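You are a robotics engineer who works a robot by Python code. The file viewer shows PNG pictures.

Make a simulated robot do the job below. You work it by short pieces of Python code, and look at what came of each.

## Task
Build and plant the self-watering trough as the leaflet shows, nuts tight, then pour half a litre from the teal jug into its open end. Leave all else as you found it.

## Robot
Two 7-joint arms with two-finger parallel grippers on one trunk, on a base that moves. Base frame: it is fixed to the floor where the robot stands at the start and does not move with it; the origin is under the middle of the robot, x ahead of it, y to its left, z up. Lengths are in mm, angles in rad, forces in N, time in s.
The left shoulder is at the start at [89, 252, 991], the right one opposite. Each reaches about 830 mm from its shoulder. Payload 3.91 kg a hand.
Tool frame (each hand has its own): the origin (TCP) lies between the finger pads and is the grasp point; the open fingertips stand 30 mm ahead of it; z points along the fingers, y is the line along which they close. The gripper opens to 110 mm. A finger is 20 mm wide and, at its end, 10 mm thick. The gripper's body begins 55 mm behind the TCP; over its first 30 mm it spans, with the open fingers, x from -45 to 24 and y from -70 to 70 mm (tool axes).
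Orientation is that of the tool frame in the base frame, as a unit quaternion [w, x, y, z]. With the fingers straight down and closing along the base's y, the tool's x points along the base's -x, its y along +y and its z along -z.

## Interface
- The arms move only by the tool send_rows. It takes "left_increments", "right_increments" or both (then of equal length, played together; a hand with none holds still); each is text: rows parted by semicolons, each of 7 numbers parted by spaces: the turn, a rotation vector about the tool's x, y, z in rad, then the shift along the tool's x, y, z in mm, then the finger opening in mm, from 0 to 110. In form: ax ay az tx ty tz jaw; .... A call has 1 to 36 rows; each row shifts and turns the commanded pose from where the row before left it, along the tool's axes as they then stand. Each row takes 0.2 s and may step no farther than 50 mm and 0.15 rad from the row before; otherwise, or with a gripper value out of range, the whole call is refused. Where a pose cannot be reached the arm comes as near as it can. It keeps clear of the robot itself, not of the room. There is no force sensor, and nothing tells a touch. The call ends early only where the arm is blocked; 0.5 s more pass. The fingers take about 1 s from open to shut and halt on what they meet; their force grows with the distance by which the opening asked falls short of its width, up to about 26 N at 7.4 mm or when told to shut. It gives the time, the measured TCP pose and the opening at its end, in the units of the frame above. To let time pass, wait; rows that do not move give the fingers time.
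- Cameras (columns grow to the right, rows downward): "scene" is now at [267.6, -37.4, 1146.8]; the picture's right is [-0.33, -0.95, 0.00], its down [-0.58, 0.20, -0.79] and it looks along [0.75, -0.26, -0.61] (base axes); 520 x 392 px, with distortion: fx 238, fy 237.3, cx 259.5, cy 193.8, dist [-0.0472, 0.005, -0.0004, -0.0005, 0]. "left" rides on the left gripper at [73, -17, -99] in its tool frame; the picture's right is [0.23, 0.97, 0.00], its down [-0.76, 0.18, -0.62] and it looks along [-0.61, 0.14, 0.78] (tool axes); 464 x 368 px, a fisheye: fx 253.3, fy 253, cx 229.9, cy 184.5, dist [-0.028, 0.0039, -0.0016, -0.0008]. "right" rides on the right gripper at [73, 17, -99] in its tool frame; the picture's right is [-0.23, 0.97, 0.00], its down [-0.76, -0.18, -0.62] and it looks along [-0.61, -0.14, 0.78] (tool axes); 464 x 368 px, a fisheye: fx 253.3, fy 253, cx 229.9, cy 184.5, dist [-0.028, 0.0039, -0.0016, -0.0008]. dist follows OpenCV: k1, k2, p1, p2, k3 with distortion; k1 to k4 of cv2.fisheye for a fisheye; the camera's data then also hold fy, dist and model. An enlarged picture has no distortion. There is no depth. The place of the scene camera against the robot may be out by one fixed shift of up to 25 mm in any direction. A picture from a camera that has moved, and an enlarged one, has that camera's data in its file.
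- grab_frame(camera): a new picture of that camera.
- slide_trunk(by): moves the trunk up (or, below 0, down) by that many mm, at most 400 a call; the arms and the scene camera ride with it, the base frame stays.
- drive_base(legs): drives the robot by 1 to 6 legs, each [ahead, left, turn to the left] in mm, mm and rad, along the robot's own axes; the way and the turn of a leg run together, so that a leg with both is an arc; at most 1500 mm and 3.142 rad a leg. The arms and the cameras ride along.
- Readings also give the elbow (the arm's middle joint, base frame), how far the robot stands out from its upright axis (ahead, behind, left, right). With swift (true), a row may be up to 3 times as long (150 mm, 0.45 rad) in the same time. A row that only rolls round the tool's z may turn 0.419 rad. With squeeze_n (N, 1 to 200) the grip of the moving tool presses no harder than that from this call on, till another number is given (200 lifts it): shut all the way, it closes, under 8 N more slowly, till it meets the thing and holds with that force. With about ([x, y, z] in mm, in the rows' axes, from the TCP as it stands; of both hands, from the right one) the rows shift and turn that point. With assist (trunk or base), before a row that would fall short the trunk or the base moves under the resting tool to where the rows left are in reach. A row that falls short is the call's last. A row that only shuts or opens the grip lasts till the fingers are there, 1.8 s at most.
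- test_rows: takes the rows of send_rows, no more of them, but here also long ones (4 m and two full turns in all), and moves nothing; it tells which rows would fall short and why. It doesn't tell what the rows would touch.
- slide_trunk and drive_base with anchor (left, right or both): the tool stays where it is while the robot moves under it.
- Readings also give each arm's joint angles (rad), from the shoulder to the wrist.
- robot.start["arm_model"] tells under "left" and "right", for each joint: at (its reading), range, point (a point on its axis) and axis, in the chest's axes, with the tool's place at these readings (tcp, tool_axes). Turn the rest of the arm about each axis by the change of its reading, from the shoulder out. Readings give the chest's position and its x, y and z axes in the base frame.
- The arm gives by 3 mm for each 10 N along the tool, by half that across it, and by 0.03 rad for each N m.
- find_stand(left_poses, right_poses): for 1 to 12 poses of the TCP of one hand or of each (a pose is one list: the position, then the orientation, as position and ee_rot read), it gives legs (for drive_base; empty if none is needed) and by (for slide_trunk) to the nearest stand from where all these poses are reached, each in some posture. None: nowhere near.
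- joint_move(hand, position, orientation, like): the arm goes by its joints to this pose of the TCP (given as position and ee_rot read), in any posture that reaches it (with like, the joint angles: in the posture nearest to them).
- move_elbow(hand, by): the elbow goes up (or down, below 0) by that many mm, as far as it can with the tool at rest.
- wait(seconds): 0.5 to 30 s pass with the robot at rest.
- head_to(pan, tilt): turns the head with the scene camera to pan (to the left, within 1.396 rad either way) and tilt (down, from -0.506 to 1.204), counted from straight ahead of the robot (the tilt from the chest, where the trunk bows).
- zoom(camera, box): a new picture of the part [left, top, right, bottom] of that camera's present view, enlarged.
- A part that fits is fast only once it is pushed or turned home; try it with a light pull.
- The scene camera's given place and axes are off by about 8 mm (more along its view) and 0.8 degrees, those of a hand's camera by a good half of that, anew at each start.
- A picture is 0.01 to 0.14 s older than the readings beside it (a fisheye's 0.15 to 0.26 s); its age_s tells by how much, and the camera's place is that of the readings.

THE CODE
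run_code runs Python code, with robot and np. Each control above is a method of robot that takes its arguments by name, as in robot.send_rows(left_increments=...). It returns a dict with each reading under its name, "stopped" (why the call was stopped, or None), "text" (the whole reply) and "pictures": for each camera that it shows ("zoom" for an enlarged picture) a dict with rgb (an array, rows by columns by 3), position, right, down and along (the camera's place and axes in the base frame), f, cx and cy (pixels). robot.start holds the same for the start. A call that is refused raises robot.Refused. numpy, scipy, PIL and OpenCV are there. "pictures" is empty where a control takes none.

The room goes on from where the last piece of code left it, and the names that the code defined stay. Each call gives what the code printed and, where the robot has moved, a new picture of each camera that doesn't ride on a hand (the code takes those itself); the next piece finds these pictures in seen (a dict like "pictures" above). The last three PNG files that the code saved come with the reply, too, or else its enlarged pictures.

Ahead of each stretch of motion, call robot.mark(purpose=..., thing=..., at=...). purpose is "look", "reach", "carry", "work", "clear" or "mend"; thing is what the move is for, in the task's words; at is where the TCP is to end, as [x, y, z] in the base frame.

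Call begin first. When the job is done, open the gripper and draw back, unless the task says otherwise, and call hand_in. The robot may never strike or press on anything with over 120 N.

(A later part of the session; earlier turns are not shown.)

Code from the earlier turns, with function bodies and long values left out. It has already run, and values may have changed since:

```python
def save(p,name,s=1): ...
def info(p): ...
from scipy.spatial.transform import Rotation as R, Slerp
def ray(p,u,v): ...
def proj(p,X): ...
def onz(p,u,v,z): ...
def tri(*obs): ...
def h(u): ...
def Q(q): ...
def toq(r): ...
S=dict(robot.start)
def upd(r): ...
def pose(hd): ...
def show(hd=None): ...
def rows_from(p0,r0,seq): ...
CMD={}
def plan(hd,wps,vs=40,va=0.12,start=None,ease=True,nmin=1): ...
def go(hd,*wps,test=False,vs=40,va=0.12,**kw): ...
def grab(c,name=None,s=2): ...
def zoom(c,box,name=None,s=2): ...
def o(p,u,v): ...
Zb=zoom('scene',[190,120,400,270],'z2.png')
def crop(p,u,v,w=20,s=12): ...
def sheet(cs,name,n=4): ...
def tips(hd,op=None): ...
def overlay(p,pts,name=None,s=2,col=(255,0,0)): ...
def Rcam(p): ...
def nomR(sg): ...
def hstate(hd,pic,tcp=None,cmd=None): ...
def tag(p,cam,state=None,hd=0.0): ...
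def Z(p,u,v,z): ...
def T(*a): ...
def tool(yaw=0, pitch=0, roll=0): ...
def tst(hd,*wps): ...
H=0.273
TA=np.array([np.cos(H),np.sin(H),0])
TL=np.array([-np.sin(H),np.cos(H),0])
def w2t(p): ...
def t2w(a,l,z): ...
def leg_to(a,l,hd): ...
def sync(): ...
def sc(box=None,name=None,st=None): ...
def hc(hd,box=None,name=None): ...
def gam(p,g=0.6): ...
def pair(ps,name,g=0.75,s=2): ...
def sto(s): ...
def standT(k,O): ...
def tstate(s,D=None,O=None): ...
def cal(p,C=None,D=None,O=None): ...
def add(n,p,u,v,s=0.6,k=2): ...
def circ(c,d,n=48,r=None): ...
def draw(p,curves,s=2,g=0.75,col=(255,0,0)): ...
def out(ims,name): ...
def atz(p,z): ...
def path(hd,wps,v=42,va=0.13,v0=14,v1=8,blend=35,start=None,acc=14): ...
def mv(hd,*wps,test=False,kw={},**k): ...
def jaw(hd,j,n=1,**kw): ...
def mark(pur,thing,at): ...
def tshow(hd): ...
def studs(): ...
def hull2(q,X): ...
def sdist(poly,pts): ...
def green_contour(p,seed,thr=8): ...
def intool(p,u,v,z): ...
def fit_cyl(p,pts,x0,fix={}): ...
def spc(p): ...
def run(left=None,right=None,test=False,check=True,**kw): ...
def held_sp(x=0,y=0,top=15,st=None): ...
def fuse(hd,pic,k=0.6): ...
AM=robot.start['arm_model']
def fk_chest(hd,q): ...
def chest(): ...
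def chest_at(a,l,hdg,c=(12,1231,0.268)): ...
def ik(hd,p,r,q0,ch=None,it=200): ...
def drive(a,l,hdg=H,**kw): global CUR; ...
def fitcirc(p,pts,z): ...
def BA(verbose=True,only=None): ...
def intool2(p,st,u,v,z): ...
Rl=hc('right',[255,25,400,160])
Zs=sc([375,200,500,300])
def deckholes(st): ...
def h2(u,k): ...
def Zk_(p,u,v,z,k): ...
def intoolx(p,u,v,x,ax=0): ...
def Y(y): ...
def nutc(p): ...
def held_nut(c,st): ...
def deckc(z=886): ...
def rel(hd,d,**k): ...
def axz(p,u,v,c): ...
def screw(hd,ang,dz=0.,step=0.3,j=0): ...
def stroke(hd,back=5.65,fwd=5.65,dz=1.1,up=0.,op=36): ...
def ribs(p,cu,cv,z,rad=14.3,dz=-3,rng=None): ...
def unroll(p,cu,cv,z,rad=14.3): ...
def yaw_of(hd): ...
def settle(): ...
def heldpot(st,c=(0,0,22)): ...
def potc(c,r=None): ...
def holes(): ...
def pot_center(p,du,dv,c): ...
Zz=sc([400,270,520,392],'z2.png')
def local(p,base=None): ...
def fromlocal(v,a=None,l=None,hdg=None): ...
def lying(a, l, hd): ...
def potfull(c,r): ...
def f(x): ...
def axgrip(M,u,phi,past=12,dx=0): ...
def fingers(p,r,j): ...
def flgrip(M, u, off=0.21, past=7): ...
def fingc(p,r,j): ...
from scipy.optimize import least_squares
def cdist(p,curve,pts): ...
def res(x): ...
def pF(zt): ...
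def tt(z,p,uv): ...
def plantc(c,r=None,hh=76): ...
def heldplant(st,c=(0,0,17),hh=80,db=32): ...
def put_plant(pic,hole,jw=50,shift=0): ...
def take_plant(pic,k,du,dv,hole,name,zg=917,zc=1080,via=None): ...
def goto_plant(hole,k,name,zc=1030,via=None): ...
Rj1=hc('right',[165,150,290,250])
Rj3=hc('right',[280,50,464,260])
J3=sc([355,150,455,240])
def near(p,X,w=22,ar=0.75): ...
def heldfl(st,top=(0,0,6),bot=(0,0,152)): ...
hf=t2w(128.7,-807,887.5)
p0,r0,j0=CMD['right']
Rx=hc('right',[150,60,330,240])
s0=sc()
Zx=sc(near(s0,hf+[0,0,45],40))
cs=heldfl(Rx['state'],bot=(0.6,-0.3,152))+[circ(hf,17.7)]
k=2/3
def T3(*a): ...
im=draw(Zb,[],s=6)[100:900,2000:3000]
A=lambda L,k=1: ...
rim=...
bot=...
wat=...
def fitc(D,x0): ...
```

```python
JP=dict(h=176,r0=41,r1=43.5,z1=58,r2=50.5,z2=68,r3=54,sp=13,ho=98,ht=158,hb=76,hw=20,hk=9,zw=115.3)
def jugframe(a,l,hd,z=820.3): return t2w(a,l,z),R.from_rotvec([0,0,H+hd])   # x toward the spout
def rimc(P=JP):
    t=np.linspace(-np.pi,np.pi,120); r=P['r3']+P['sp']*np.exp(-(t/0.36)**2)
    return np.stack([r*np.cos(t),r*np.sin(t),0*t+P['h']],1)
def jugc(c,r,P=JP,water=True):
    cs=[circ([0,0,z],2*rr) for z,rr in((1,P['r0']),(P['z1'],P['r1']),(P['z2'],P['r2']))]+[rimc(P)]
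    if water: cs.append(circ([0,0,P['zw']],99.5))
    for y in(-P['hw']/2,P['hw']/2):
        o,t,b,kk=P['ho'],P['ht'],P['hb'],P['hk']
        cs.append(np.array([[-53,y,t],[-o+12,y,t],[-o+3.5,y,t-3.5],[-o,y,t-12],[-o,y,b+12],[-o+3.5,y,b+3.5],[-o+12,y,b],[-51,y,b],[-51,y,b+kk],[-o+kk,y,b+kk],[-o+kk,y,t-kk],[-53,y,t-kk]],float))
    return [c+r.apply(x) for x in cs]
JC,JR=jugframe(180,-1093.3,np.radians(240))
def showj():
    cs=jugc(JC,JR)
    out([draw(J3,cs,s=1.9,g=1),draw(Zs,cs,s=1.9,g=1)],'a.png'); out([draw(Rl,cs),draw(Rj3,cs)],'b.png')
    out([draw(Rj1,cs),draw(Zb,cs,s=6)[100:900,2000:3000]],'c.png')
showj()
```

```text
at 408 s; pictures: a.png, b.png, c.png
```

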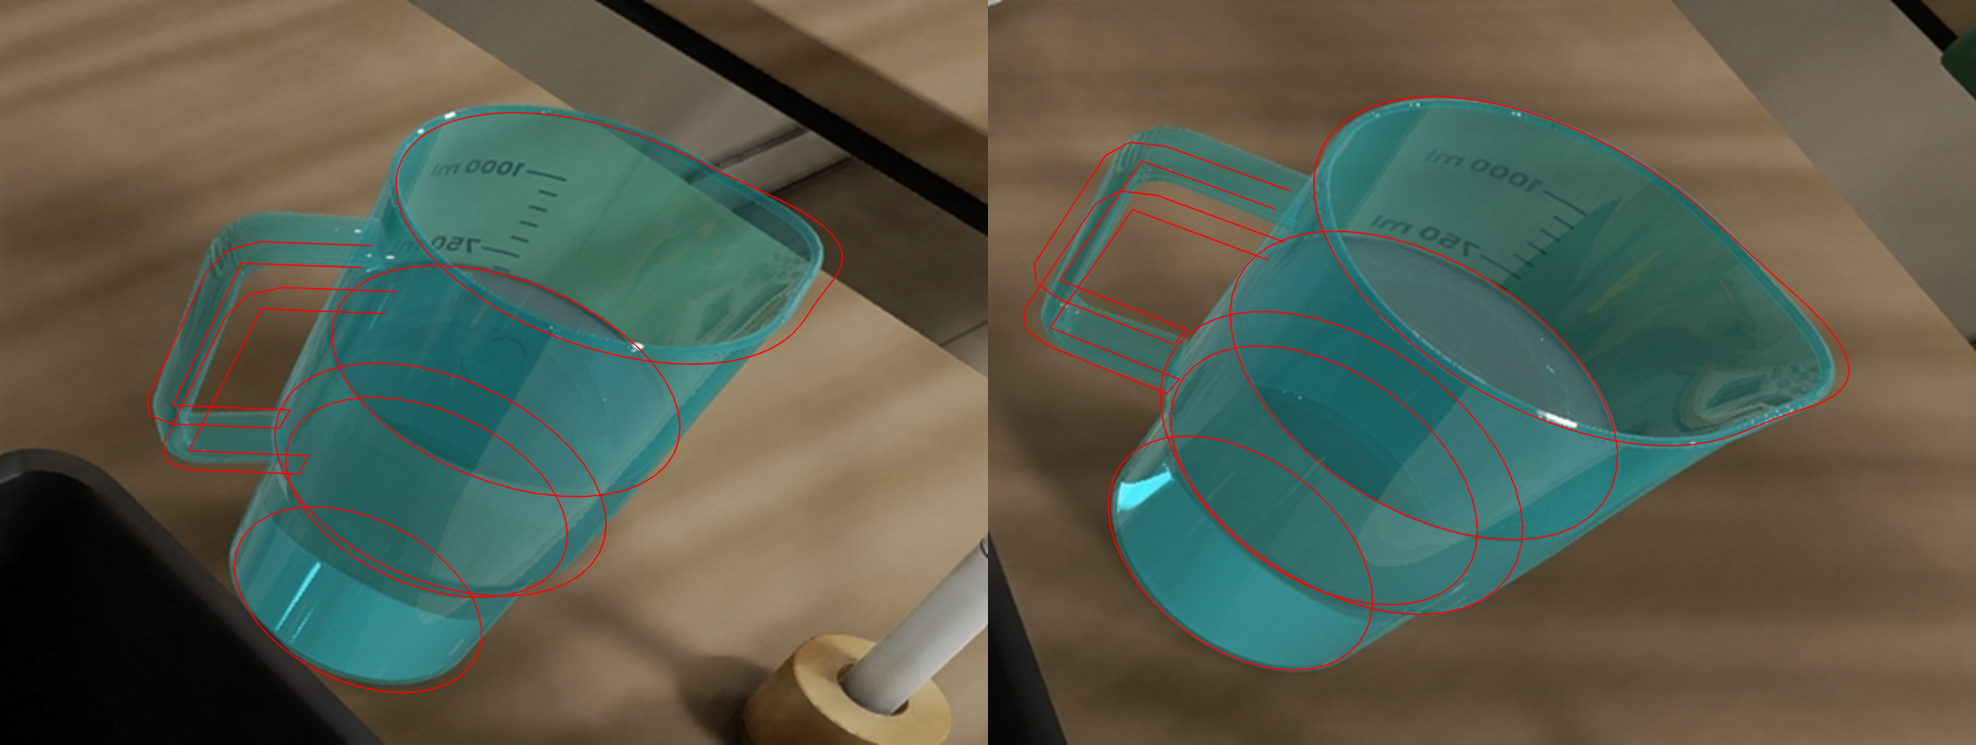

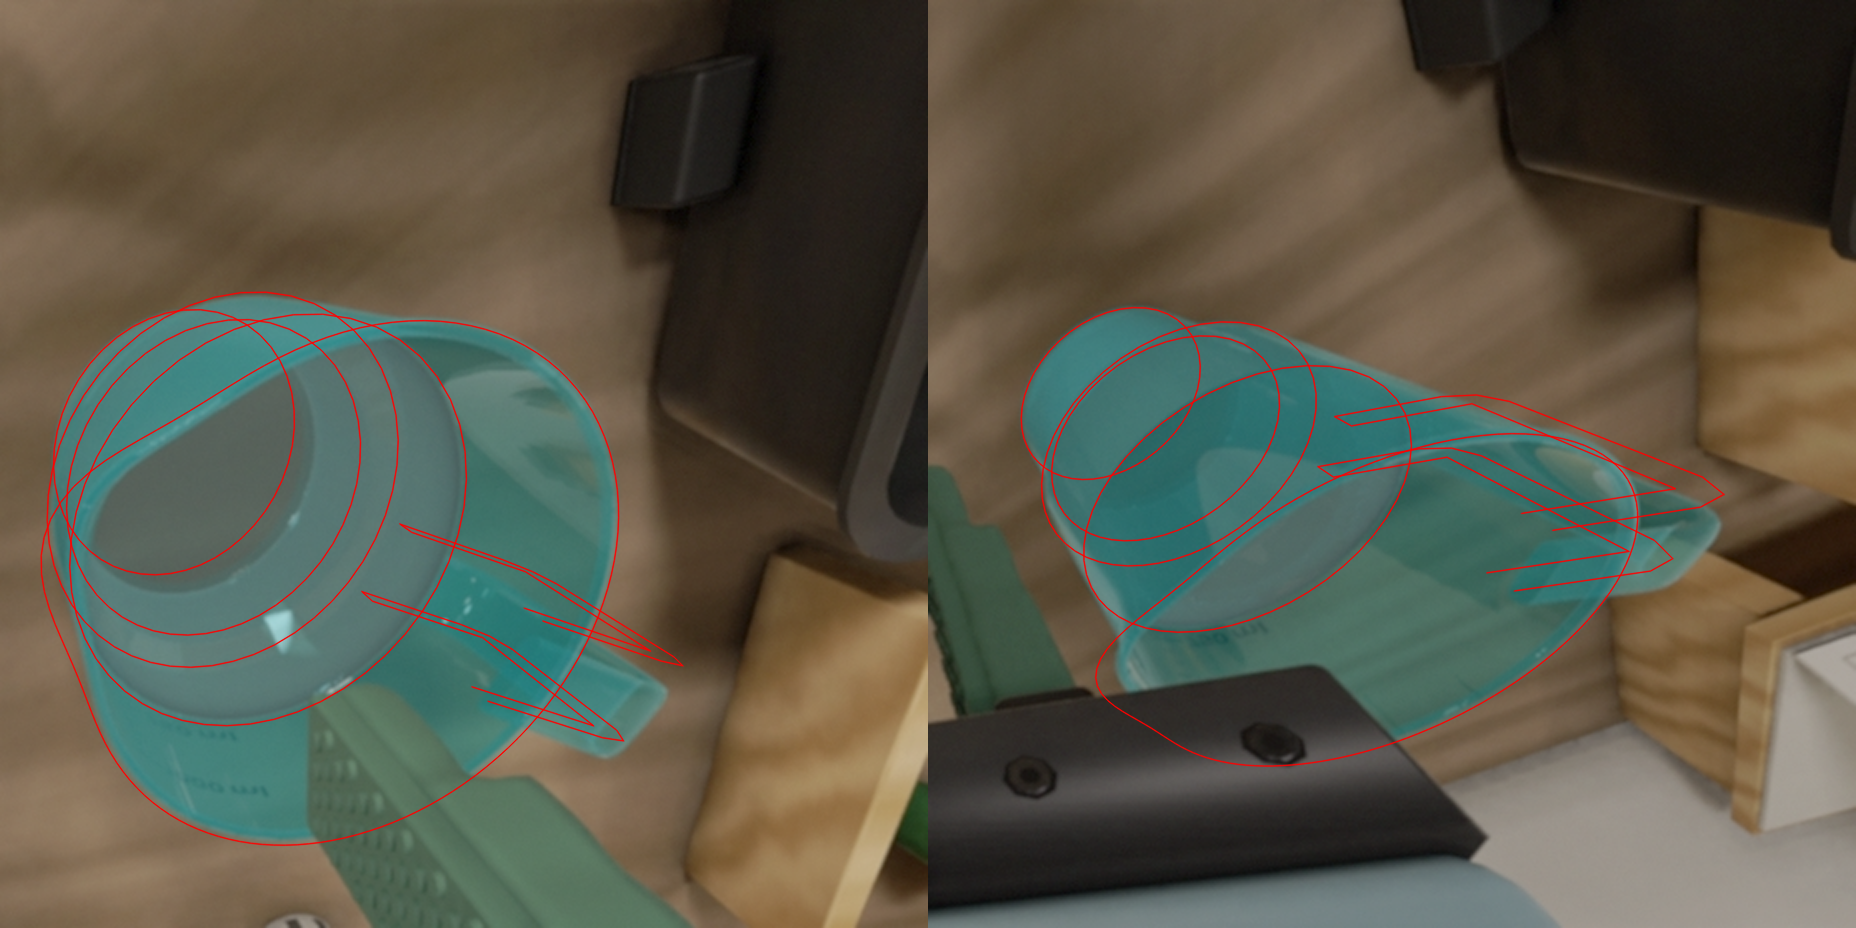

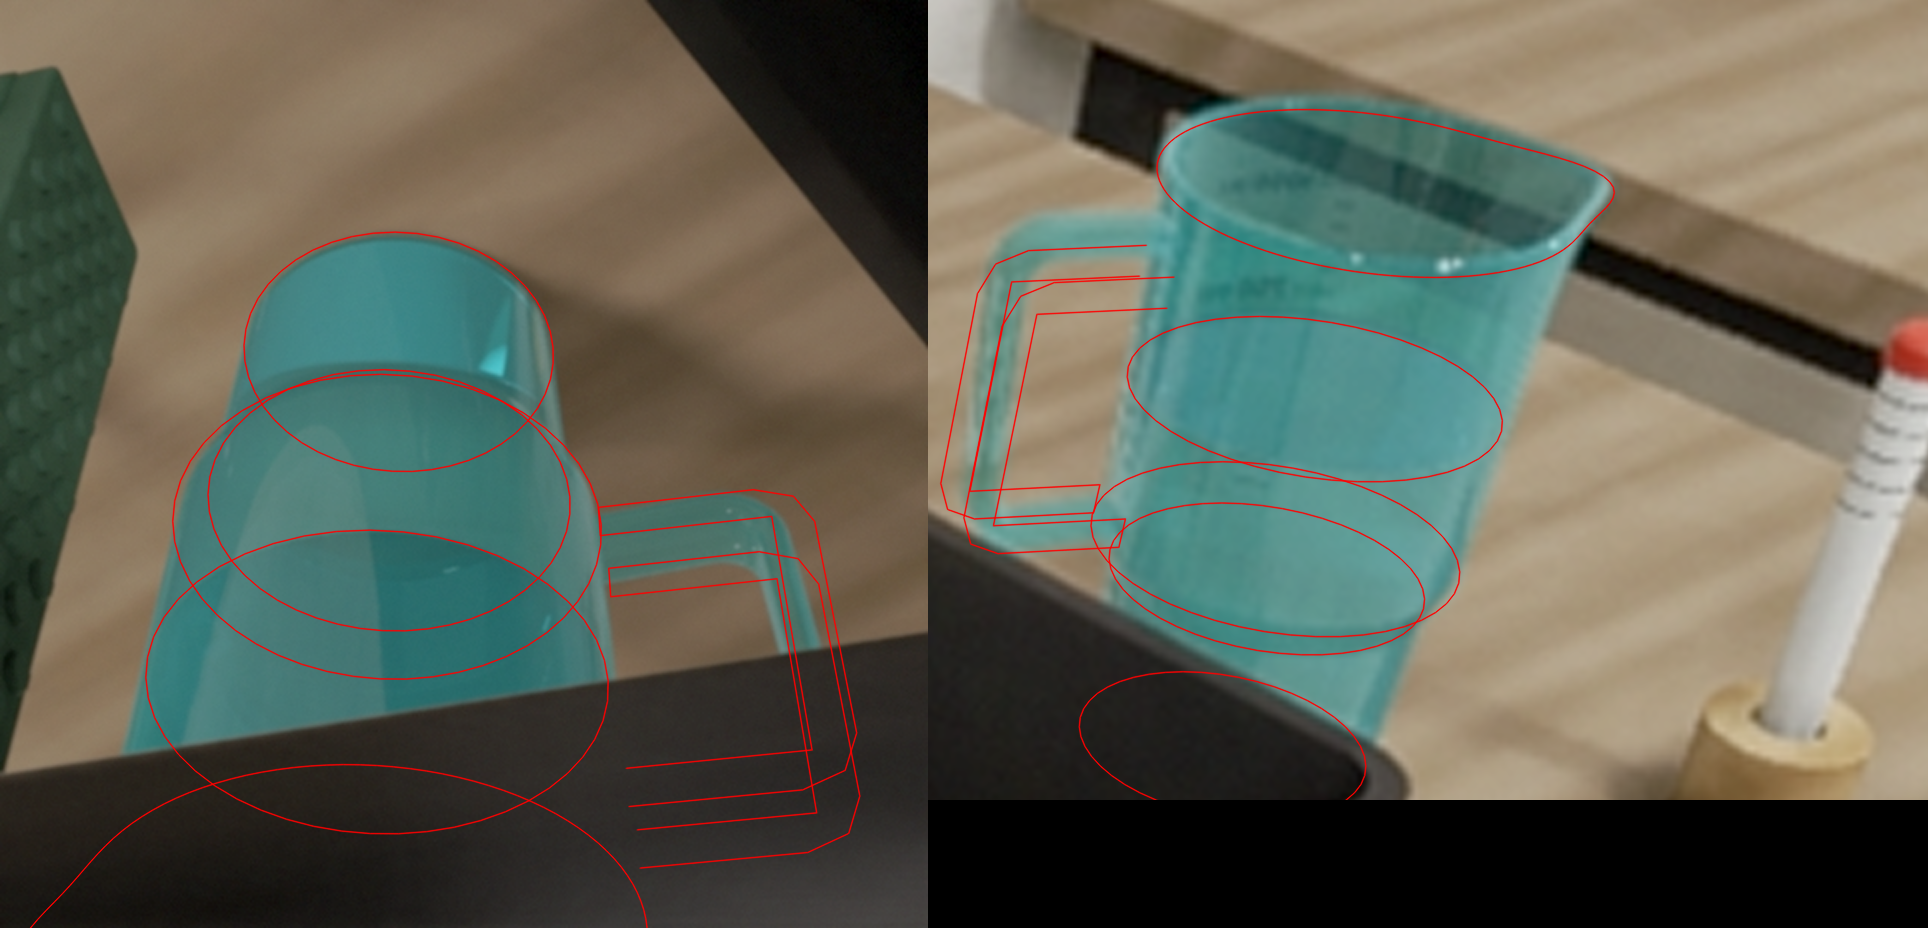

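```python
JP.update(h=177.5,r0=40.5,r1=42,z1=55,r2=49,z2=65,r3=53.2,sp=10,ho=93.5,ht=165,hb=77,hw=19,hk=7.5,zw=115.3)
JC,JR=jugframe(180.3,-1093.2,np.radians(237))
showj()
```

```text
at 408 s; pictures: a.png, b.png, c.png
```

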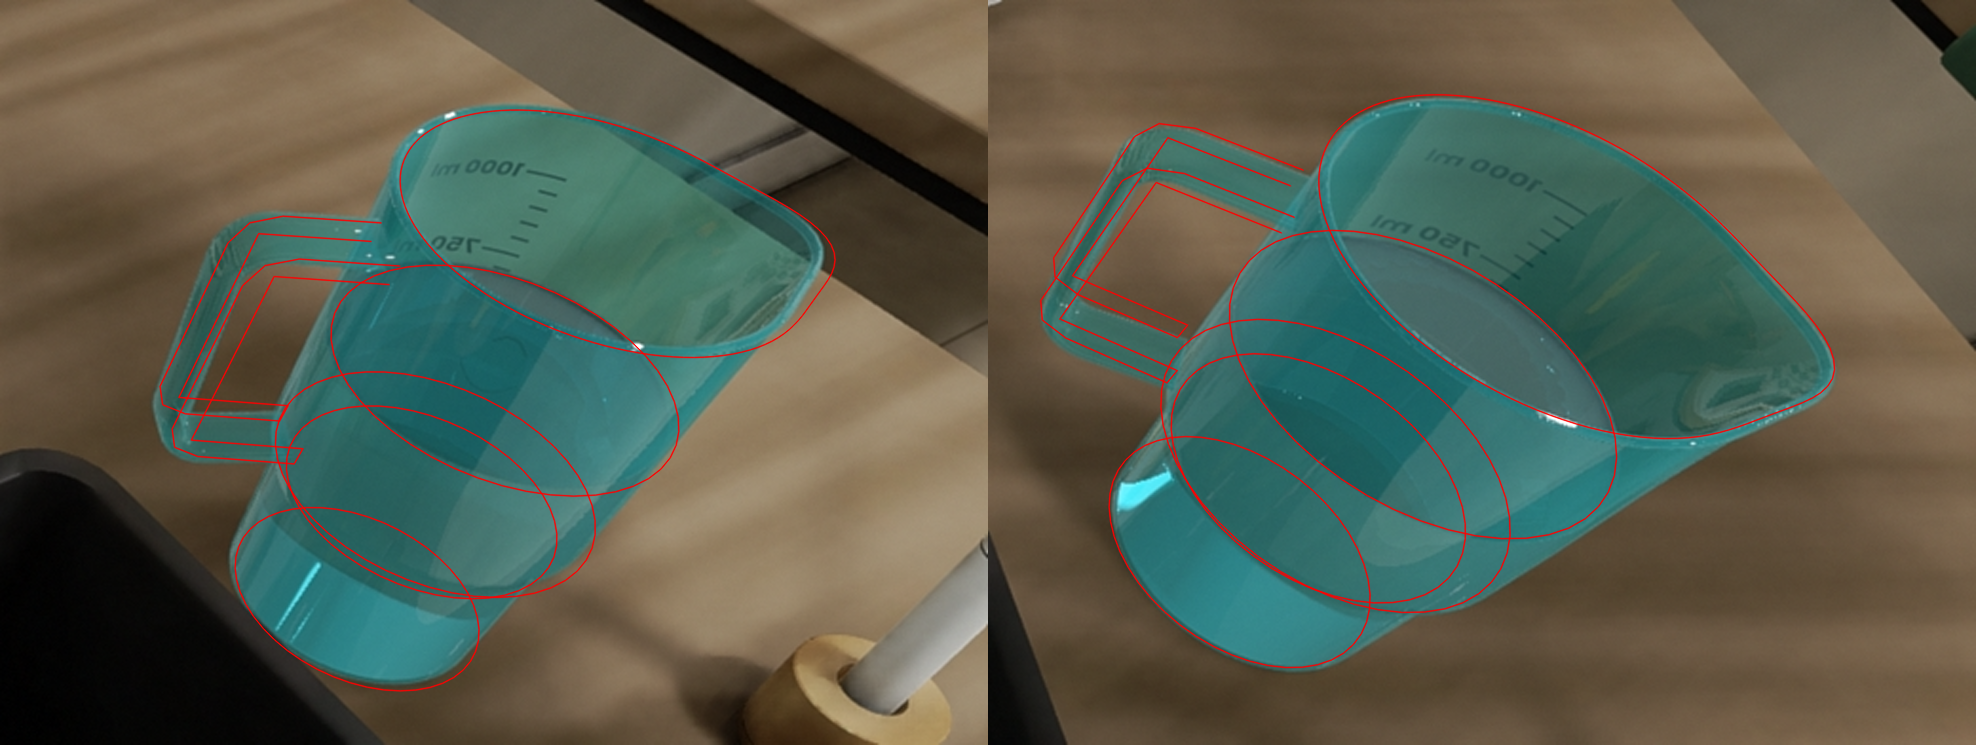

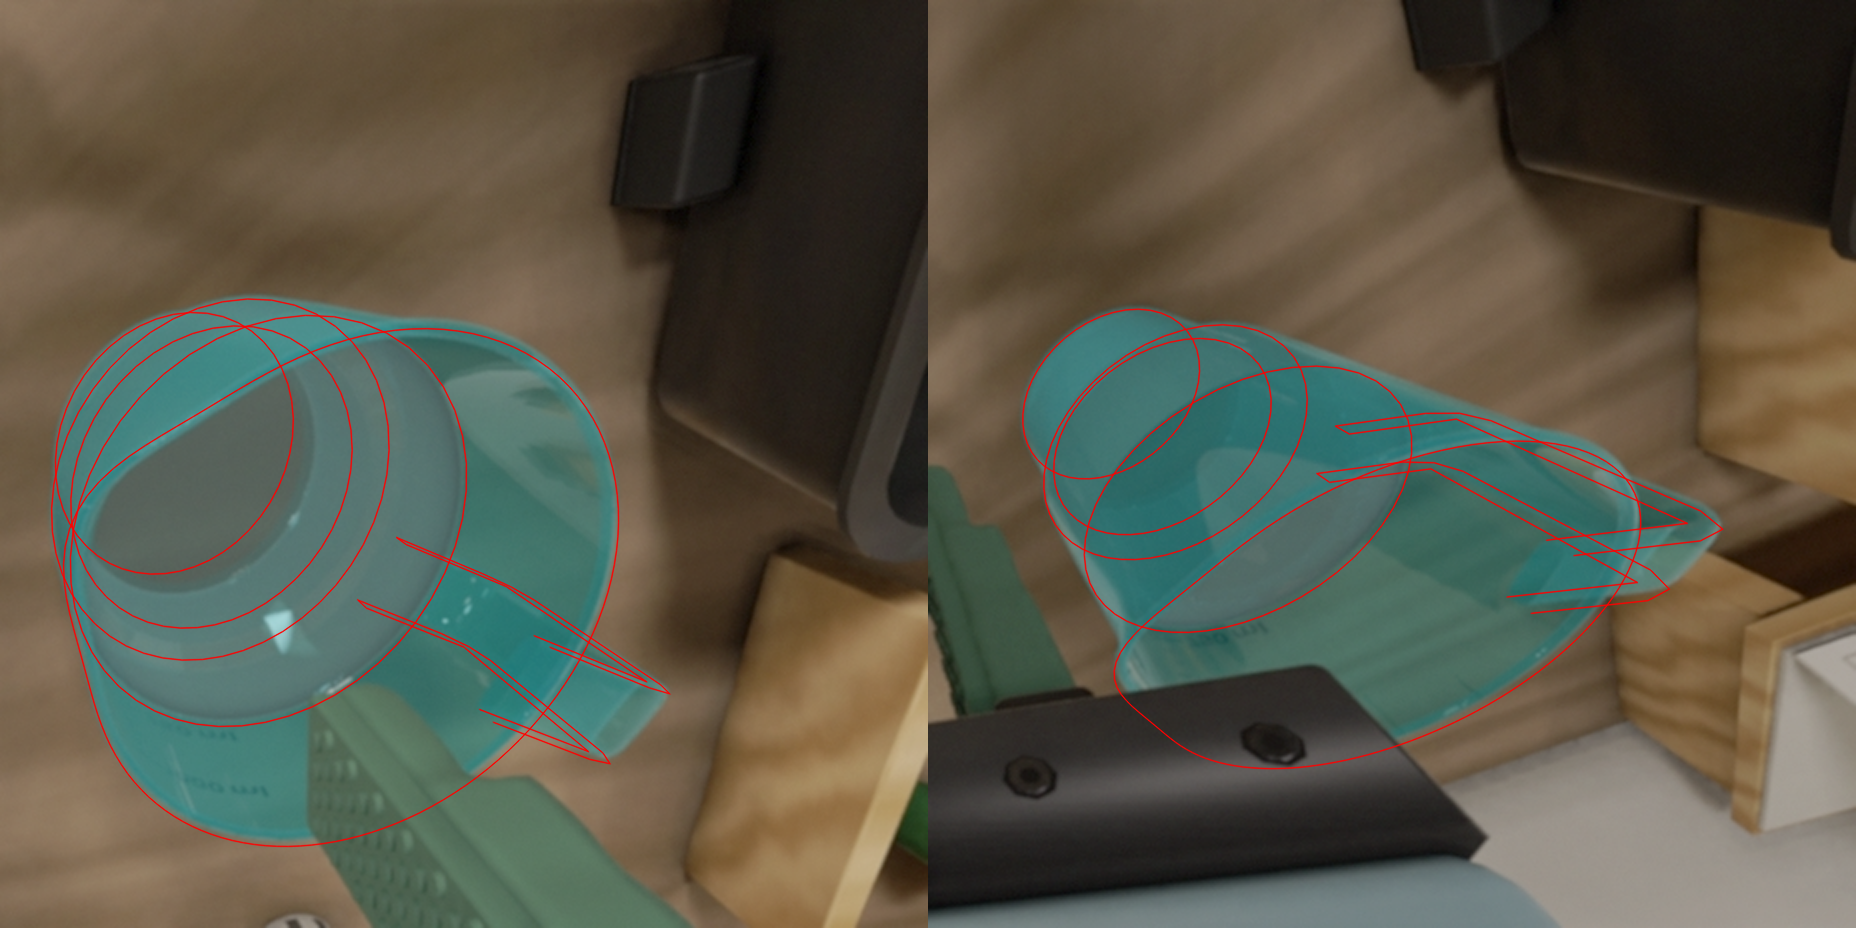

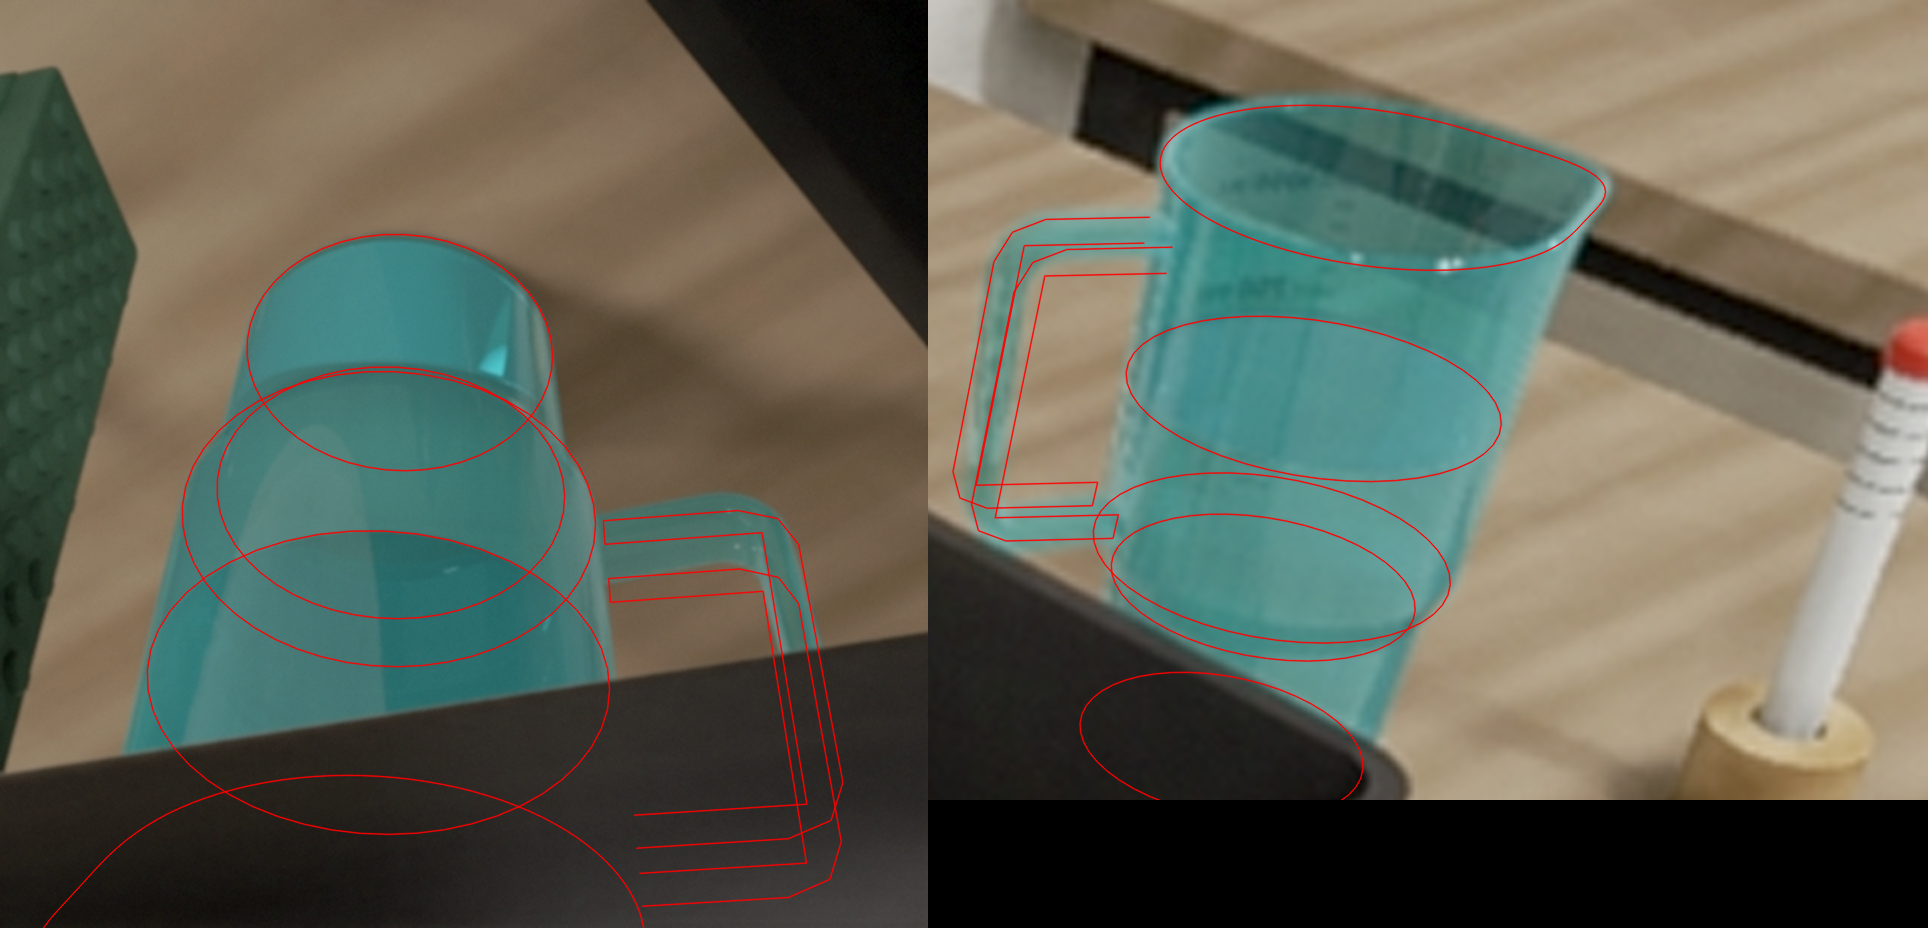

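```python
JP.update(hb=74.5,z1=56,z2=66,r2=49.3,hk=6.5,hw=18)
def cavity(dr=0.0,spout=True):
    zz=np.arange(3.25,177.5,0.5); xx=np.arange(-55,66,0.5)+.25; yy=np.arange(0.25,56,0.5)
    rr=np.interp(zz,[3,56,66,177.5],[38.8,40.3,47.6,51.5])+dr
    X,Yy=np.meshgrid(xx,yy,indexing='ij'); th=np.arctan2(Yy,X); rad=np.hypot(X,Yy); g=np.exp(-(th/0.36)**2)
    Wd=np.array([(rad<r+(10*g*np.clip((z-135)/42.5,0,1)**1.5 if spout else 0)).sum(1)*2*0.125 for z,r in zip(zz,rr)])/1000
    return zz,xx,Wd
zz,xx,Wd=cavity(0.3)
Vz=lambda z: Wd[zz<z].sum()
print('V at level',Vz(115.3),'V750,1000 levels',[float(np.interp(v,np.cumsum(Wd.sum(1)),zz).round(1)) for v in(200,250,500,700,750,1000)])
def Vt(th,xl=61.5,zl=177.5):
    hgt=zz[:,None]*np.cos(th)-xx[None,:]*np.sin(th); return Wd[hgt<zl*np.cos(th)-xl*np.sin(th)].sum()
for d in range(36,86,3): print(d,round(Vt(np.radians(d))),round(Vt(np.radians(d),51.5)))
print('cleat',[w2t(Z(Rl,u,v,820.3)).round() for u,v in((612,205),(628,80))],w2t(Z(Rl,660,400,820.3)).round(),w2t(Z(Rl,840,520,934)).round(),'deck rest',w2t(Z(Rl,688,875,820.3)).round(),w2t(Z(Rl,775,548,820.3)).round())
print(AM['right']['range'])
def sidegrip(hd_,pit=np.radians(10),hz=39,dz=12):
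    z=np.cos(pit)*(np.cos(hd_)*TA+np.sin(hd_)*TL)-np.array([0,0,np.sin(pit)]); x=np.array([0,0,1.])-z*z[2]; x/=np.linalg.norm(x)
    return JC+[0,0,hz]-dz*z,R.from_matrix(np.stack([x,np.cross(z,x),z],1))
LIP=np.array([63.,0,177.5])
def pourpose(lip,hs,th,G):
    r=R.from_rotvec([0,0,H+hs])*R.from_rotvec([0,th,0]); c=lip-r.apply(LIP); return c+r.apply(G[0]),r*G[1],c,r
for hg,hs in((-15,-25),(-22,-25),(-22,-35)):
    pg,rg_=sidegrip(np.radians(hg)); G=(JR.inv().apply(pg-JC),JR.inv()*rg_); ap=rg_.apply([0,0,1]); ap[2]=0; ap/=np.linalg.norm(ap)
    wps=[(CMD['right'][0]+[0,0,70],CMD['right'][1]),(t2w(90,-980,1060),tool(H-1.5,0,0.7)),(pg-ap*75+[0,0,110],rg_),(pg-ap*75,rg_),(pg,rg_),(pg+[0,0,40],rg_)]
    wps+=[pourpose(t2w(40,-1000,1070),np.radians(-70),0,G)[:2],pourpose(t2w(30,-880,1030),np.radians(hs),0.1,G)[:2]]+[pourpose(t2w(85,-880,z),np.radians(hs),np.radians(t),G)[:2] for t,z in((42,995),(60,975),(78,965))]
    print('---',hg,hs,tst('right',*wps)[:300]); q=np.array(S['right_joint angles'])
    for kk,w in enumerate(wps):
        st=CMD['right'] if kk==0 else (wps[kk-1][0],wps[kk-1][1],70)
        for x in path('right',[w],start=st): q,e,el=ik('right',x[0],x[1],q)
        print(kk,w2t(w[0]).round(),q.round(2),e,el)
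```

```text
V at level 695.944 V750,1000 levels [43.2, 53.0, 89.5, 115.8, 122.2, 153.4]
36 839 899
39 799 865
42 757 829
45 709 789
48 659 747
51 606 700
54 550 650
57 488 596
60 417 536
63 341 467
66 265 392
69 194 316
72 130 244
75 75 177
78 31 116
81 4 65
84 0 25
cleat [array([ 143., -958.,  820.]), array([ 114., -959.,  820.])] [ 203. -932.  820.] [ 209. -949.  934.] deck rest [ 408. -880.  820.] [ 264. -881.  820.]
[[-1.15192, 2.96706], [-0.40143, 2.56563], [-2.56563, 2.56563], [0.03491, 2.51327], [-2.86234, 2.86234], [-2.00713, 2.00713], [-3.00197, 3.00197]]
--- -15 -25 every row is in reach
0 [ 129. -805. 1050.] [ 1.94  0.68 -1.65  2.08  1.64 -1.52  0.84] 0.2 [  -77. -1035.  1254.]
1 [  90. -980. 1060.] [ 1.76  1.47 -1.57  2.28  1.27 -0.86  1.96] 0.1 [ -329. -1069.  1223.]
2 [   96. -1071.   971.] [-0.    0.63  0.18  2.03  0.81 -0.39  3.  ] 0.0 [-369. -910.  964.]
3 [   96. -1071.   861.] [ 0.02  0.72 -0.11  1.73  0.91  0.02  2.9 ] 0.0 [-367. -929.  976.]
4 [  169. -1090.   861.] [ 0.3   0.67 -0.26  1.54  0.91 -0.03  2.9 ] 0.0 [-296. -944.  963.]
5 [  169. -1090.   901.] [ 0.27  0.62 -0.11  1.66  0.86 -0.19  2.9 ] 0.0 [-299. -932.  955.]
6 [   9. -948.  934.] [ 2.04  1.45 -2.57  1.92  0.52  0.78  3.  ] 58.7 [ -332. -1069.  1214.]
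7 [ -41. -859.  900.] [ 2.03  0.97 -2.57  1.82  0.25  1.19  3.  ] 135.2 [ -178. -1074.  1241.]
8 [ -42. -833.  933.] [ 2.06  0.85 -2.57  1.93  0.5   1.45  3.  ] 183.8 [ -139. -1063.  1255.]
9 [ -54. -828.  958.] [ 2.07  0.86 -2.57  2.03  0.57  1.58  3.  ] 192.4 [ -144. -1064.  1255.]
10 [ -52. -829.  995.] [ 2.09  0.9  -2.57  2.16  0.67  1.71  3.  ] 194.8 [ -157. -1068.  1257.]
--- -22 -25 every row is in reach
0 [ 129. -805. 1050.] [ 1.94  0.68 -1.65  2.08  1.64 -1.52  0.84] 0.2 [  -77. -1035.  1254.]
1 [  90. -980. 1060.] [ 1.76  1.47 -1.57  2.28  1.27 -0.86  1.96] 0.1 [ -329. -1069.  1223.]
2 [  100. -1061.   971.] [ 0.05  0.38  0.24  2.1   0.59 -0.54  3.  ] 0.0 [-334. -847.  922.]
3 [  100. -1061.   861.] [ 0.01  0.43  0.07  1.79  0.68 -0.16  2.89] 0.0 [-348. -853.  929.]
4 [  169. -1089.   861.] [ 0.25  0.42 -0.02  1.59  0.68 -0.18  2.88] 0.2 [-278. -880.  923.]
5 [  169. -1089.   901.] [ 0.25  0.38  0.07  1.71  0.63 -0.32  2.9 ] 0.2 [-275. -872.  919.]
6 [   8. -947.  934.] [ 1.96  1.49 -2.57  1.98  0.66  0.71  3.  ] 32.0 [ -346. -1064.  1208.]
7 [ -42. -859.  900.] [ 2.04  1.08 -2.57  1.88  0.27  1.1   3.  ] 132.4 [ -211. -1079.  1237.]
8 [ -44. -833.  934.] [ 2.16  1.   -2.57  2.03  0.45  1.27  3.  ] 191.6 [ -189. -1074.  1266.]
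9 [ -55. -828.  959.] [ 2.2   1.04 -2.57  2.11  0.48  1.37  3.  ] 197.7 [ -204. -1076.  1268.]
10 [ -52. -829.  996.] [ 2.25  1.14 -2.57  2.19  0.52  1.43  3.  ] 192.5 [ -236. -1078.  1267.]
--- -22 -35 every row is in reach
0 [ 129. -805. 1050.] [ 1.94  0.68 -1.65  2.08  1.64 -1.52  0.84] 0.2 [  -77. -1035.  1254.]
1 [  90. -980. 1060.] [ 1.76  1.47 -1.57  2.28  1.27 -0.86  1.96] 0.1 [ -329. -1069.  1223.]
2 [  100. -1061.   971.] [ 0.05  0.38  0.24  2.1   0.59 -0.54  3.  ] 0.0 [-334. -847.  922.]
3 [  100. -1061.   861.] [ 0.01  0.43  0.07  1.79  0.68 -0.16  2.89] 0.0 [-348. -853.  929.]
4 [  169. -1089.   861.] [ 0.25  0.42 -0.02  1.59  0.68 -0.18  2.88] 0.2 [-278. -880.  923.]
5 [  169. -1089.   901.] [ 0.25  0.38  0.07  1.71  0.63 -0.32  2.9 ] 0.2 [-275. -872.  919.]
6 [   8. -947.  934.] [ 1.96  1.49 -2.57  1.98  0.66  0.71  3.  ] 32.0 [ -346. -1064.  1208.]
7 [ -37. -847.  900.] [ 1.99  1.17 -2.57  1.96  0.37  0.96  3.  ] 115.7 [ -241. -1081.  1225.]
8 [ -33. -811.  934.] [ 2.1   1.08 -2.57  2.12  0.57  1.09  3.  ] 172.7 [ -215. -1079.  1248.]
9 [ -43. -804.  959.] [ 2.15  1.15 -2.57  2.2   0.57  1.14  3.  ] 178.0 [ -239. -1080.  1249.]
10 [ -41. -806.  996.] [ 2.23  1.3  -2.57  2.27  0.54  1.13  3.  ] 165.0 [ -285. -1078.  1244.]
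at 408 s; pictures: scene
```

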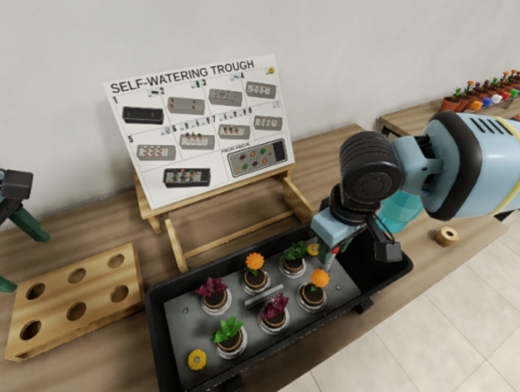

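```python
RG=np.array(AM['right']['range'])
def ikn(hd,p,r,q0,ch=None,it=60,gain=0.02):
    cp,cr=ch or chest(); pt=cr.T@(np.array(p)-cp); Rt=cr.T@r.as_matrix(); q=np.array(q0,float); mid=RG.mean(1); hw=(RG[:,1]-RG[:,0])/2
    for i in range(it):
        x,Rm,pts,axs=fk_chest(hd,q); e=np.r_[(pt-x)/300,R.from_matrix(Rt@Rm.T).as_rotvec()]
        if i>3 and np.linalg.norm(e)<1e-3: break
        J=np.vstack([np.cross(axs,x-pts).T/300,axs.T]); Jp=J.T@np.linalg.inv(J@J.T+0.002*np.eye(6)); dq=Jp@e
        if i<3: dq+=(np.eye(7)-Jp@J)@(-gain*10*((q-mid)/hw)**5/hw)
        q=np.clip(q+dq*min(1,0.2/np.abs(dq).max()),RG[:,0],RG[:,1])
    return q,round(float(np.linalg.norm(e[:3])*300),1),w2t(cr@pts[3]+cp).round(),w2t(cr@pts[5]+cp).round()
def chain(hg,hs,pit=10):
    pg,rg_=sidegrip(np.radians(hg),np.radians(pit)); G=(JR.inv().apply(pg-JC),JR.inv()*rg_); ap=rg_.apply([0,0,1]); ap[2]=0; ap/=np.linalg.norm(ap)
    wps=[(CMD['right'][0]+[0,0,70],CMD['right'][1]),(t2w(90,-980,1080),tool(H+1.4,-0.3,-0.3)),(pg-ap*85+[0,0,170],tool(H+2.4,-0.9,-0.2)),(pg-ap*75+[0,0,70],rg_),(pg-ap*75,rg_),(pg,rg_),(pg+[0,0,40],rg_)]
    wps+=[pourpose(t2w(20,-1060,1060),np.radians(-80),0,G)[:2],pourpose(t2w(20,-900,1030),np.radians(hs),0.1,G)[:2]]+[pourpose(t2w(85,-880,z),np.radians(hs),np.radians(t),G)[:2] for t,z in((42,995),(60,975),(75,965))]
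    return wps,G
def track(wps,ch=None):
    q=np.array(S['right_joint angles'])
    for kk,w in enumerate(wps):
        st=CMD['right'] if kk==0 else (wps[kk-1][0],wps[kk-1][1],70)
        for x in path('right',[w],start=st): q,e,el,wr=ikn('right',x[0],x[1],q,ch)
        print(kk,w2t(w[0]).round(),q.round(2),e,el,wr)
for hg,hs in((-20,-25),):
    wps,G=chain(hg,hs); print('---',hg,hs,tst('right',*wps)[:400]); track(wps)
    print('other stand'); track(wps,chest_at(-300,-740,H-0.2))
```

```text
--- -20 -25 right hand would fall short: row 9, 10, 11, 12 (row 9: joint 3, 5 at its end (1 is at the shoulder); short by 67.0 mm and 0.489 rad; another posture of the arm reaches the last pose; with assist the robot looks for a place from which the rows are in reach)
0 [ 129. -805. 1050.] [ 1.95  0.68 -1.66  2.08  1.64 -1.51  0.84] 0.0 [  -77. -1035.  1257.] [ 129. -805. 1240.]
1 [  90. -980. 1080.] [ 2.09  1.12 -1.78  2.23  1.25 -1.53 -0.78] 0.0 [ -220. -1078.  1264.] [  44. -918. 1253.]
2 [   89. -1060.  1031.] [ 1.75  1.48 -1.77  2.27  0.49 -0.88 -1.71] 0.0 [ -334. -1068.  1217.] [ -44. -989. 1147.]
3 [   99. -1064.   931.] [ 1.21  1.33 -1.76  1.98 -0.95 -0.82 -0.84] 0.0 [ -306. -1068.  1160.] [  -77. -1000.   964.]
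4 [   99. -1064.   861.] [ 1.05  1.19 -1.72  1.78 -1.1  -0.87 -0.71] 0.0 [ -281. -1060.  1118.] [  -77. -1000.   894.]
5 [  169. -1089.   861.] [ 1.09  1.05 -1.62  1.57 -1.05 -0.72 -0.71] 0.0 [ -238. -1054.  1096.] [   -7. -1025.   894.]
6 [  169. -1089.   901.] [ 1.11  1.13 -1.57  1.7  -0.94 -0.69 -0.84] 0.0 [ -254. -1061.  1115.] [   -7. -1025.   934.]
7 [   -2. -1003.   924.] [ 1.    1.54 -1.66  1.86 -2.49 -0.75  0.35] 0.0 [ -367. -1056.  1197.] [ -174. -1076.   957.]
8 [ -52. -879.  900.] [ 1.86  1.13 -2.57  1.72 -2.86 -1.22  0.58] 73.0 [ -232. -1080.  1205.] [  -59. -1067.   950.]
9 [ -43. -833.  934.] [ 1.82  1.08 -2.57  1.83 -2.86 -1.24  1.16] 37.7 [ -215. -1078.  1199.] [  -56. -1021.   941.]
10 [ -54. -828.  959.] [ 1.83  1.15 -2.57  1.89 -2.86 -1.28  1.47] 33.5 [ -237. -1080.  1201.] [  -73. -1015.   948.]
11 [ -53. -828.  988.] [ 1.87  1.22 -2.57  1.95 -2.86 -1.29  1.77] 25.6 [ -259. -1080.  1207.] [  -83. -1013.   962.]
other stand
0 [ 129. -805. 1050.] [ 1.92  0.17 -1.63  1.61  1.65 -1.52  1.14] 0.0 [    1. -1086.  1252.] [ 129. -805. 1240.]
1 [  90. -980. 1080.] [ 2.19  0.55 -1.87  2.1   1.45 -1.59 -0.13] 0.0 [  -71. -1196.  1321.] [  44. -918. 1253.]
2 [   89. -1060.  1031.] [ 2.11  0.8  -2.18  2.41  0.53 -1.54 -0.9 ] 0.0 [ -122. -1258.  1277.] [ -44. -989. 1147.]
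3 [   99. -1064.   931.] [ 1.54  0.78 -2.2   2.16 -0.46 -1.68 -1.02] 0.0 [ -130. -1252.  1133.] [  -77. -1000.   964.]
4 [   99. -1064.   861.] [ 1.25  0.76 -2.02  1.95 -0.63 -1.57 -1.03] 0.0 [ -157. -1240.  1070.] [  -77. -1000.   894.]
5 [  169. -1089.   861.] [ 1.21  0.75 -1.83  1.75 -0.59 -1.34 -1.07] 0.0 [ -154. -1235.  1065.] [   -7. -1025.   894.]
6 [  169. -1089.   901.] [ 1.22  0.81 -1.73  1.87 -0.55 -1.34 -1.18] 0.0 [ -166. -1249.  1075.] [   -7. -1025.   934.]
7 [   -2. -1003.   924.] [ 1.01  1.23 -1.81  2.3  -1.23 -0.78 -1.06] 0.0 [ -293. -1309.  1120.] [ -174. -1076.   957.]
8 [ -52. -879.  900.] [ 1.49  0.92 -2.24  2.05 -2.53 -0.51  0.25] 0.0 [ -173. -1279.  1133.] [  -88. -1064.   929.]
9 [ -43. -833.  934.] [ 1.5   0.78 -2.24  2.04 -2.35 -0.64  0.74] 0.0 [ -134. -1252.  1125.] [  -72. -1021.   930.]
10 [ -54. -828.  959.] [ 1.48  0.81 -2.21  2.1  -2.32 -0.67  0.98] 0.0 [ -143. -1257.  1121.] [  -86. -1014.   939.]
11 [ -53. -828.  988.] [ 1.47  0.84 -2.17  2.17 -2.27 -0.68  1.2 ] 0.0 [ -152. -1264.  1123.] [  -92. -1011.   956.]
at 408 s; pictures: scene
```

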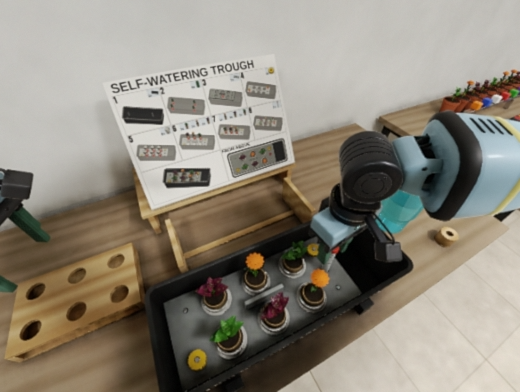

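```python
import time
def evalstand(a,l,dh,wps,cz=1231,show=False):
    ch=chest_at(a,l,H+dh,(12,cz,0.268)); q=np.array([1.25,0.76,-2.0,1.95,-0.6,-1.4,-1.0]); mm=9; s6=9; em=0
    for _ in range(6): q,e,el,wr=ikn('right',wps[4][0],wps[4][1],q,ch)
    for kk in range(5,len(wps)):
        for x in path('right',[wps[kk]],start=(wps[kk-1][0],wps[kk-1][1],70),v=70,va=0.25,v0=70,v1=70):
            q,e,el,wr=ikn('right',x[0],x[1],q,ch,it=15); mm=min(mm,np.min(np.minimum(q-RG[:,0],RG[:,1]-q))); s6=min(s6,abs(q[5])); em=max(em,e)
        if show: print(kk,q.round(2),e,el,wr)
    return round(mm,2),round(s6,2),em
wps,G=chain(-20,-20); t0=time.time()
for a in(-260,-330,-400):
    for l in(-760,-860,-960):
        print(a,l,[evalstand(a,l,dh,wps) for dh in(-0.3,0,0.3)])
print(time.time()-t0)
```

```text
-260 -760 [(np.float64(0.17), np.float64(0.35), 0), (np.float64(0.09), np.float64(0.43), 0), (np.float64(0.09), np.float64(0.56), 0)]
-260 -860 [(np.float64(0.16), np.float64(0.17), 0.1), (np.float64(0.07), np.float64(0.23), 0), (np.float64(0.05), np.float64(0.28), 0)]
-260 -960 [(np.float64(0.25), np.float64(0.01), 0), (np.float64(0.18), np.float64(0.0), 0), (np.float64(0.13), np.float64(0.03), 0)]
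-330 -760 [(np.float64(0.19), np.float64(0.3), 0), (np.float64(0.16), np.float64(0.44), 0), (np.float64(0.11), np.float64(0.56), 0)]
-330 -860 [(np.float64(0.29), np.float64(0.15), 0.1), (np.float64(0.15), np.float64(0.24), 0), (np.float64(0.06), np.float64(0.33), 0)]
-330 -960 [(np.float64(0.38), np.float64(0.12), 0), (np.float64(0.25), np.float64(0.05), 0), (np.float64(0.14), np.float64(0.02), 0)]
-400 -760 [(np.float64(0.21), np.float64(0.25), 0), (np.float64(0.28), np.float64(0.41), 0), (np.float64(0.18), np.float64(0.58), 0)]
-400 -860 [(np.float64(0.46), np.float64(0.11), 0.1), (np.float64(0.28), np.float64(0.28), 0), (np.float64(0.14), np.float64(0.4), 0)]
-400 -960 [(np.float64(0.36), np.float64(0.1), 0), (np.float64(0.37), np.float64(0.21), 0), (np.float64(0.19), np.float64(0.18), 0.2)]
3.0220186710357666
at 408 s; pictures: none, as the robot has not moved
```

```python
def boxpts(x,y,z,n=5): return np.array([(i,j,k_) for i in np.linspace(*x,n) for j in np.linspace(*y,n*2) for k_ in np.linspace(*z,n)])
def handpts(j):
    P=[boxpts((-10,10),(s*j/2,s*(j/2+14)),(-55,30)) for s in(1,-1)]+[boxpts((-24,24),(-72,72),(-90,-55)),boxpts((-46,0),(-35,35),(-115,-70)),boxpts((65,100),(-5,40),(-125,-85))]
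    P+=[circ([0,0,z],d,24) for z,d in((-100,90),(-125,100),(-150,110),(-190,130),(-230,120))]
    return np.vstack(P)
JPTS=np.vstack([circ([0,0,z],2*np.interp(z,[0,56,66,177.5],[40.5,42,49.3,53.2]),36) for z in np.r_[0:178:8,66]]+[rimc()]+[boxpts((-93.5,-50),(-9,9),(74,166))])
OB={'table':((0,660),(-1380,0),(780,820.3)),'near':((31,46),(-949,-455),(820,934)),'right':((31,228),(-950,-932),(820,934)),'far':((212,228),(-949,-455),(820,934)),'deck':((42,217),(-843,-467),(880,903)),'float':((119,139),(-817,-797),(880,985)),'flower':((71,111),(-766,-726),(880,983)),'holder':((40,87),(-1202,-1155),(820,855)),'cleatR':((112,145),(-961,-930),(820,865)),'cleatF':((15,45),(-850,-800),(820,865))}
def clear(P):
    P=np.c_[(P[:,:2]-np.array(t2w(0,0,0))[:2])@np.stack([TA[:2],TL[:2]],1),P[:,2]]; o={}
    for n,b in OB.items():
        b=np.array(b); d=np.maximum(np.maximum(b[:,0]-P,P-b[:,1]),0); o[n]=np.linalg.norm(d,axis=1).min()
    n=sorted(o,key=o.get)[:2]; return [(m,int(o[m])) for m in n]
def clr(p,r,j,G=None):
    a=clear(p+r.apply(handpts(j)))
    if G is None: return a
    rj=r*G[1].inv(); c=p-rj.apply(G[0]); return a,clear(c+rj.apply(JPTS))
HG,HS=-20,-18
pg,rg_=sidegrip(np.radians(HG)); G=(JR.inv().apply(pg-JC),JR.inv()*rg_); ap=rg_.apply([0,0,1]); ap[2]=0; ap/=np.linalg.norm(ap)
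for d in(90,60,30,0): print(d,clr(pg-ap*d,rg_,110))
def jugpose(a,l,z,hs,G):
    c,r=jugframe(a,l,np.radians(hs),z); return c+r.apply(G[0]),r*G[1]
def lipz(t): return np.interp(t,[0,20,32,43,55,70,80],[1036,1030,1018,1000,980,966,960])
def lipa(t): return np.interp(t,[0,20,32,43,70],[15,52,72,86,88])
def pp(t,G): return pourpose(t2w(lipa(t),-878,lipz(t)),np.radians(HS),np.radians(t),G)[:2]
carry=[(pg+[0,0,30],rg_),jugpose(70,-1075,860,-110,G),jugpose(-35,-1000,860,-65,G)]+[pp(t,G) for t in(4,20,32,43,55,62,70,76)]
for w in path('right',carry,start=(pg,rg_,84),v=30,blend=25)[::2]: print(w2t(w[0]).round(),clr(w[0],w[1],84,G))
wps=[None]*4+[(pg-ap*75,rg_),(pg,rg_)]+carry
print(evalstand(-390,-740,0.1,wps,show=True))
```

```text
90 [('table', 7), ('right', 11)]
60 [('table', 7), ('right', 19)]
30 [('table', 7), ('holder', 23)]
0 [('table', 7), ('holder', 18)]
[  168. -1089.   882.] ([('right', 22), ('holder', 22)], [('table', 20), ('right', 59)])
[  115. -1082.   896.] ([('holder', 32), ('right', 39)], [('table', 34), ('holder', 40)])
[   58. -1071.   901.] ([('holder', 39), ('right', 47)], [('right', 30), ('table', 39)])
[   22. -1050.   901.] ([('right', 39), ('near', 40)], [('right', 4), ('near', 5)])
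[  -11. -1029.   901.] ([('right', 38), ('near', 39)], [('right', 30), ('near', 31)])
[  -41. -1005.   901.] ([('table', 65), ('right', 71)], [('right', 29), ('near', 29)])
[ -45. -964.  902.] ([('right', 26), ('near', 27)], [('right', 19), ('near', 19)])
[ -46. -921.  902.] ([('near', 13), ('right', 21)], [('near', 22), ('right', 24)])
[ -47. -878.  903.] ([('near', 12), ('right', 12)], [('cleatF', 24), ('near', 24)])
[ -49. -859.  919.] ([('near', 7), ('right', 7)], [('near', 22), ('cleatF', 35)])
[ -49. -851.  933.] ([('near', 7), ('right', 8)], [('near', 18), ('deck', 44)])
[ -50. -846.  944.] ([('near', 14), ('right', 15)], [('near', 14), ('deck', 44)])
[ -57. -843.  960.] ([('right', 21), ('near', 21)], [('near', 17), ('float', 39)])
[ -56. -843.  982.] ([('right', 21), ('near', 21)], [('near', 23), ('float', 32)])
5 [ 1.1   0.96 -1.65  1.7  -0.54 -1.33 -1.  ] 0.0 [ -151. -1226.  1079.] [   -7. -1025.   894.]
6 [ 1.12  1.01 -1.62  1.8  -0.51 -1.34 -1.07] 0.0 [ -156. -1237.  1092.] [   -7. -1025.   924.]
7 [ 0.98  1.23 -1.7   2.13 -0.79 -1.34 -1.02] 0.0 [ -216. -1282.  1119.] [ -127. -1051.   934.]
8 [ 0.87  1.46 -1.78  2.18 -1.66 -0.79 -0.6 ] 0.0 [ -268. -1310.  1167.] [ -192. -1122.   934.]
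9 [ 1.34  1.13 -1.99  1.97 -2.76 -0.57  0.49] 0.0 [ -166. -1262.  1136.] [  -62. -1054.   933.]
10 [ 1.44  1.1  -2.08  1.98 -2.68 -0.64  0.71] 0.0 [ -152. -1256.  1144.] [  -58. -1046.   939.]
11 [ 1.47  1.08 -2.12  1.98 -2.62 -0.69  0.87] 0.0 [ -145. -1252.  1147.] [  -55. -1041.   940.]
12 [ 1.48  1.06 -2.14  1.97 -2.56 -0.75  1.01] 0.0 [ -139. -1247.  1146.] [  -54. -1036.   937.]
13 [ 1.48  1.06 -2.15  1.99 -2.51 -0.79  1.14] 0.0 [ -140. -1247.  1144.] [  -64. -1033.   936.]
14 [ 1.48  1.07 -2.15  2.02 -2.48 -0.8   1.24] 0.0 [ -142. -1249.  1146.] [  -67. -1031.   941.]
15 [ 1.49  1.08 -2.14  2.05 -2.45 -0.81  1.35] 0.0 [ -145. -1252.  1149.] [  -70. -1030.   948.]
16 [ 1.49  1.1  -2.13  2.07 -2.43 -0.82  1.44] 0.0 [ -148. -1255.  1152.] [  -72. -1030.   955.]
(np.float64(0.1), np.float64(0.51), 0)
at 408 s; pictures: none, as the robot has not moved
```

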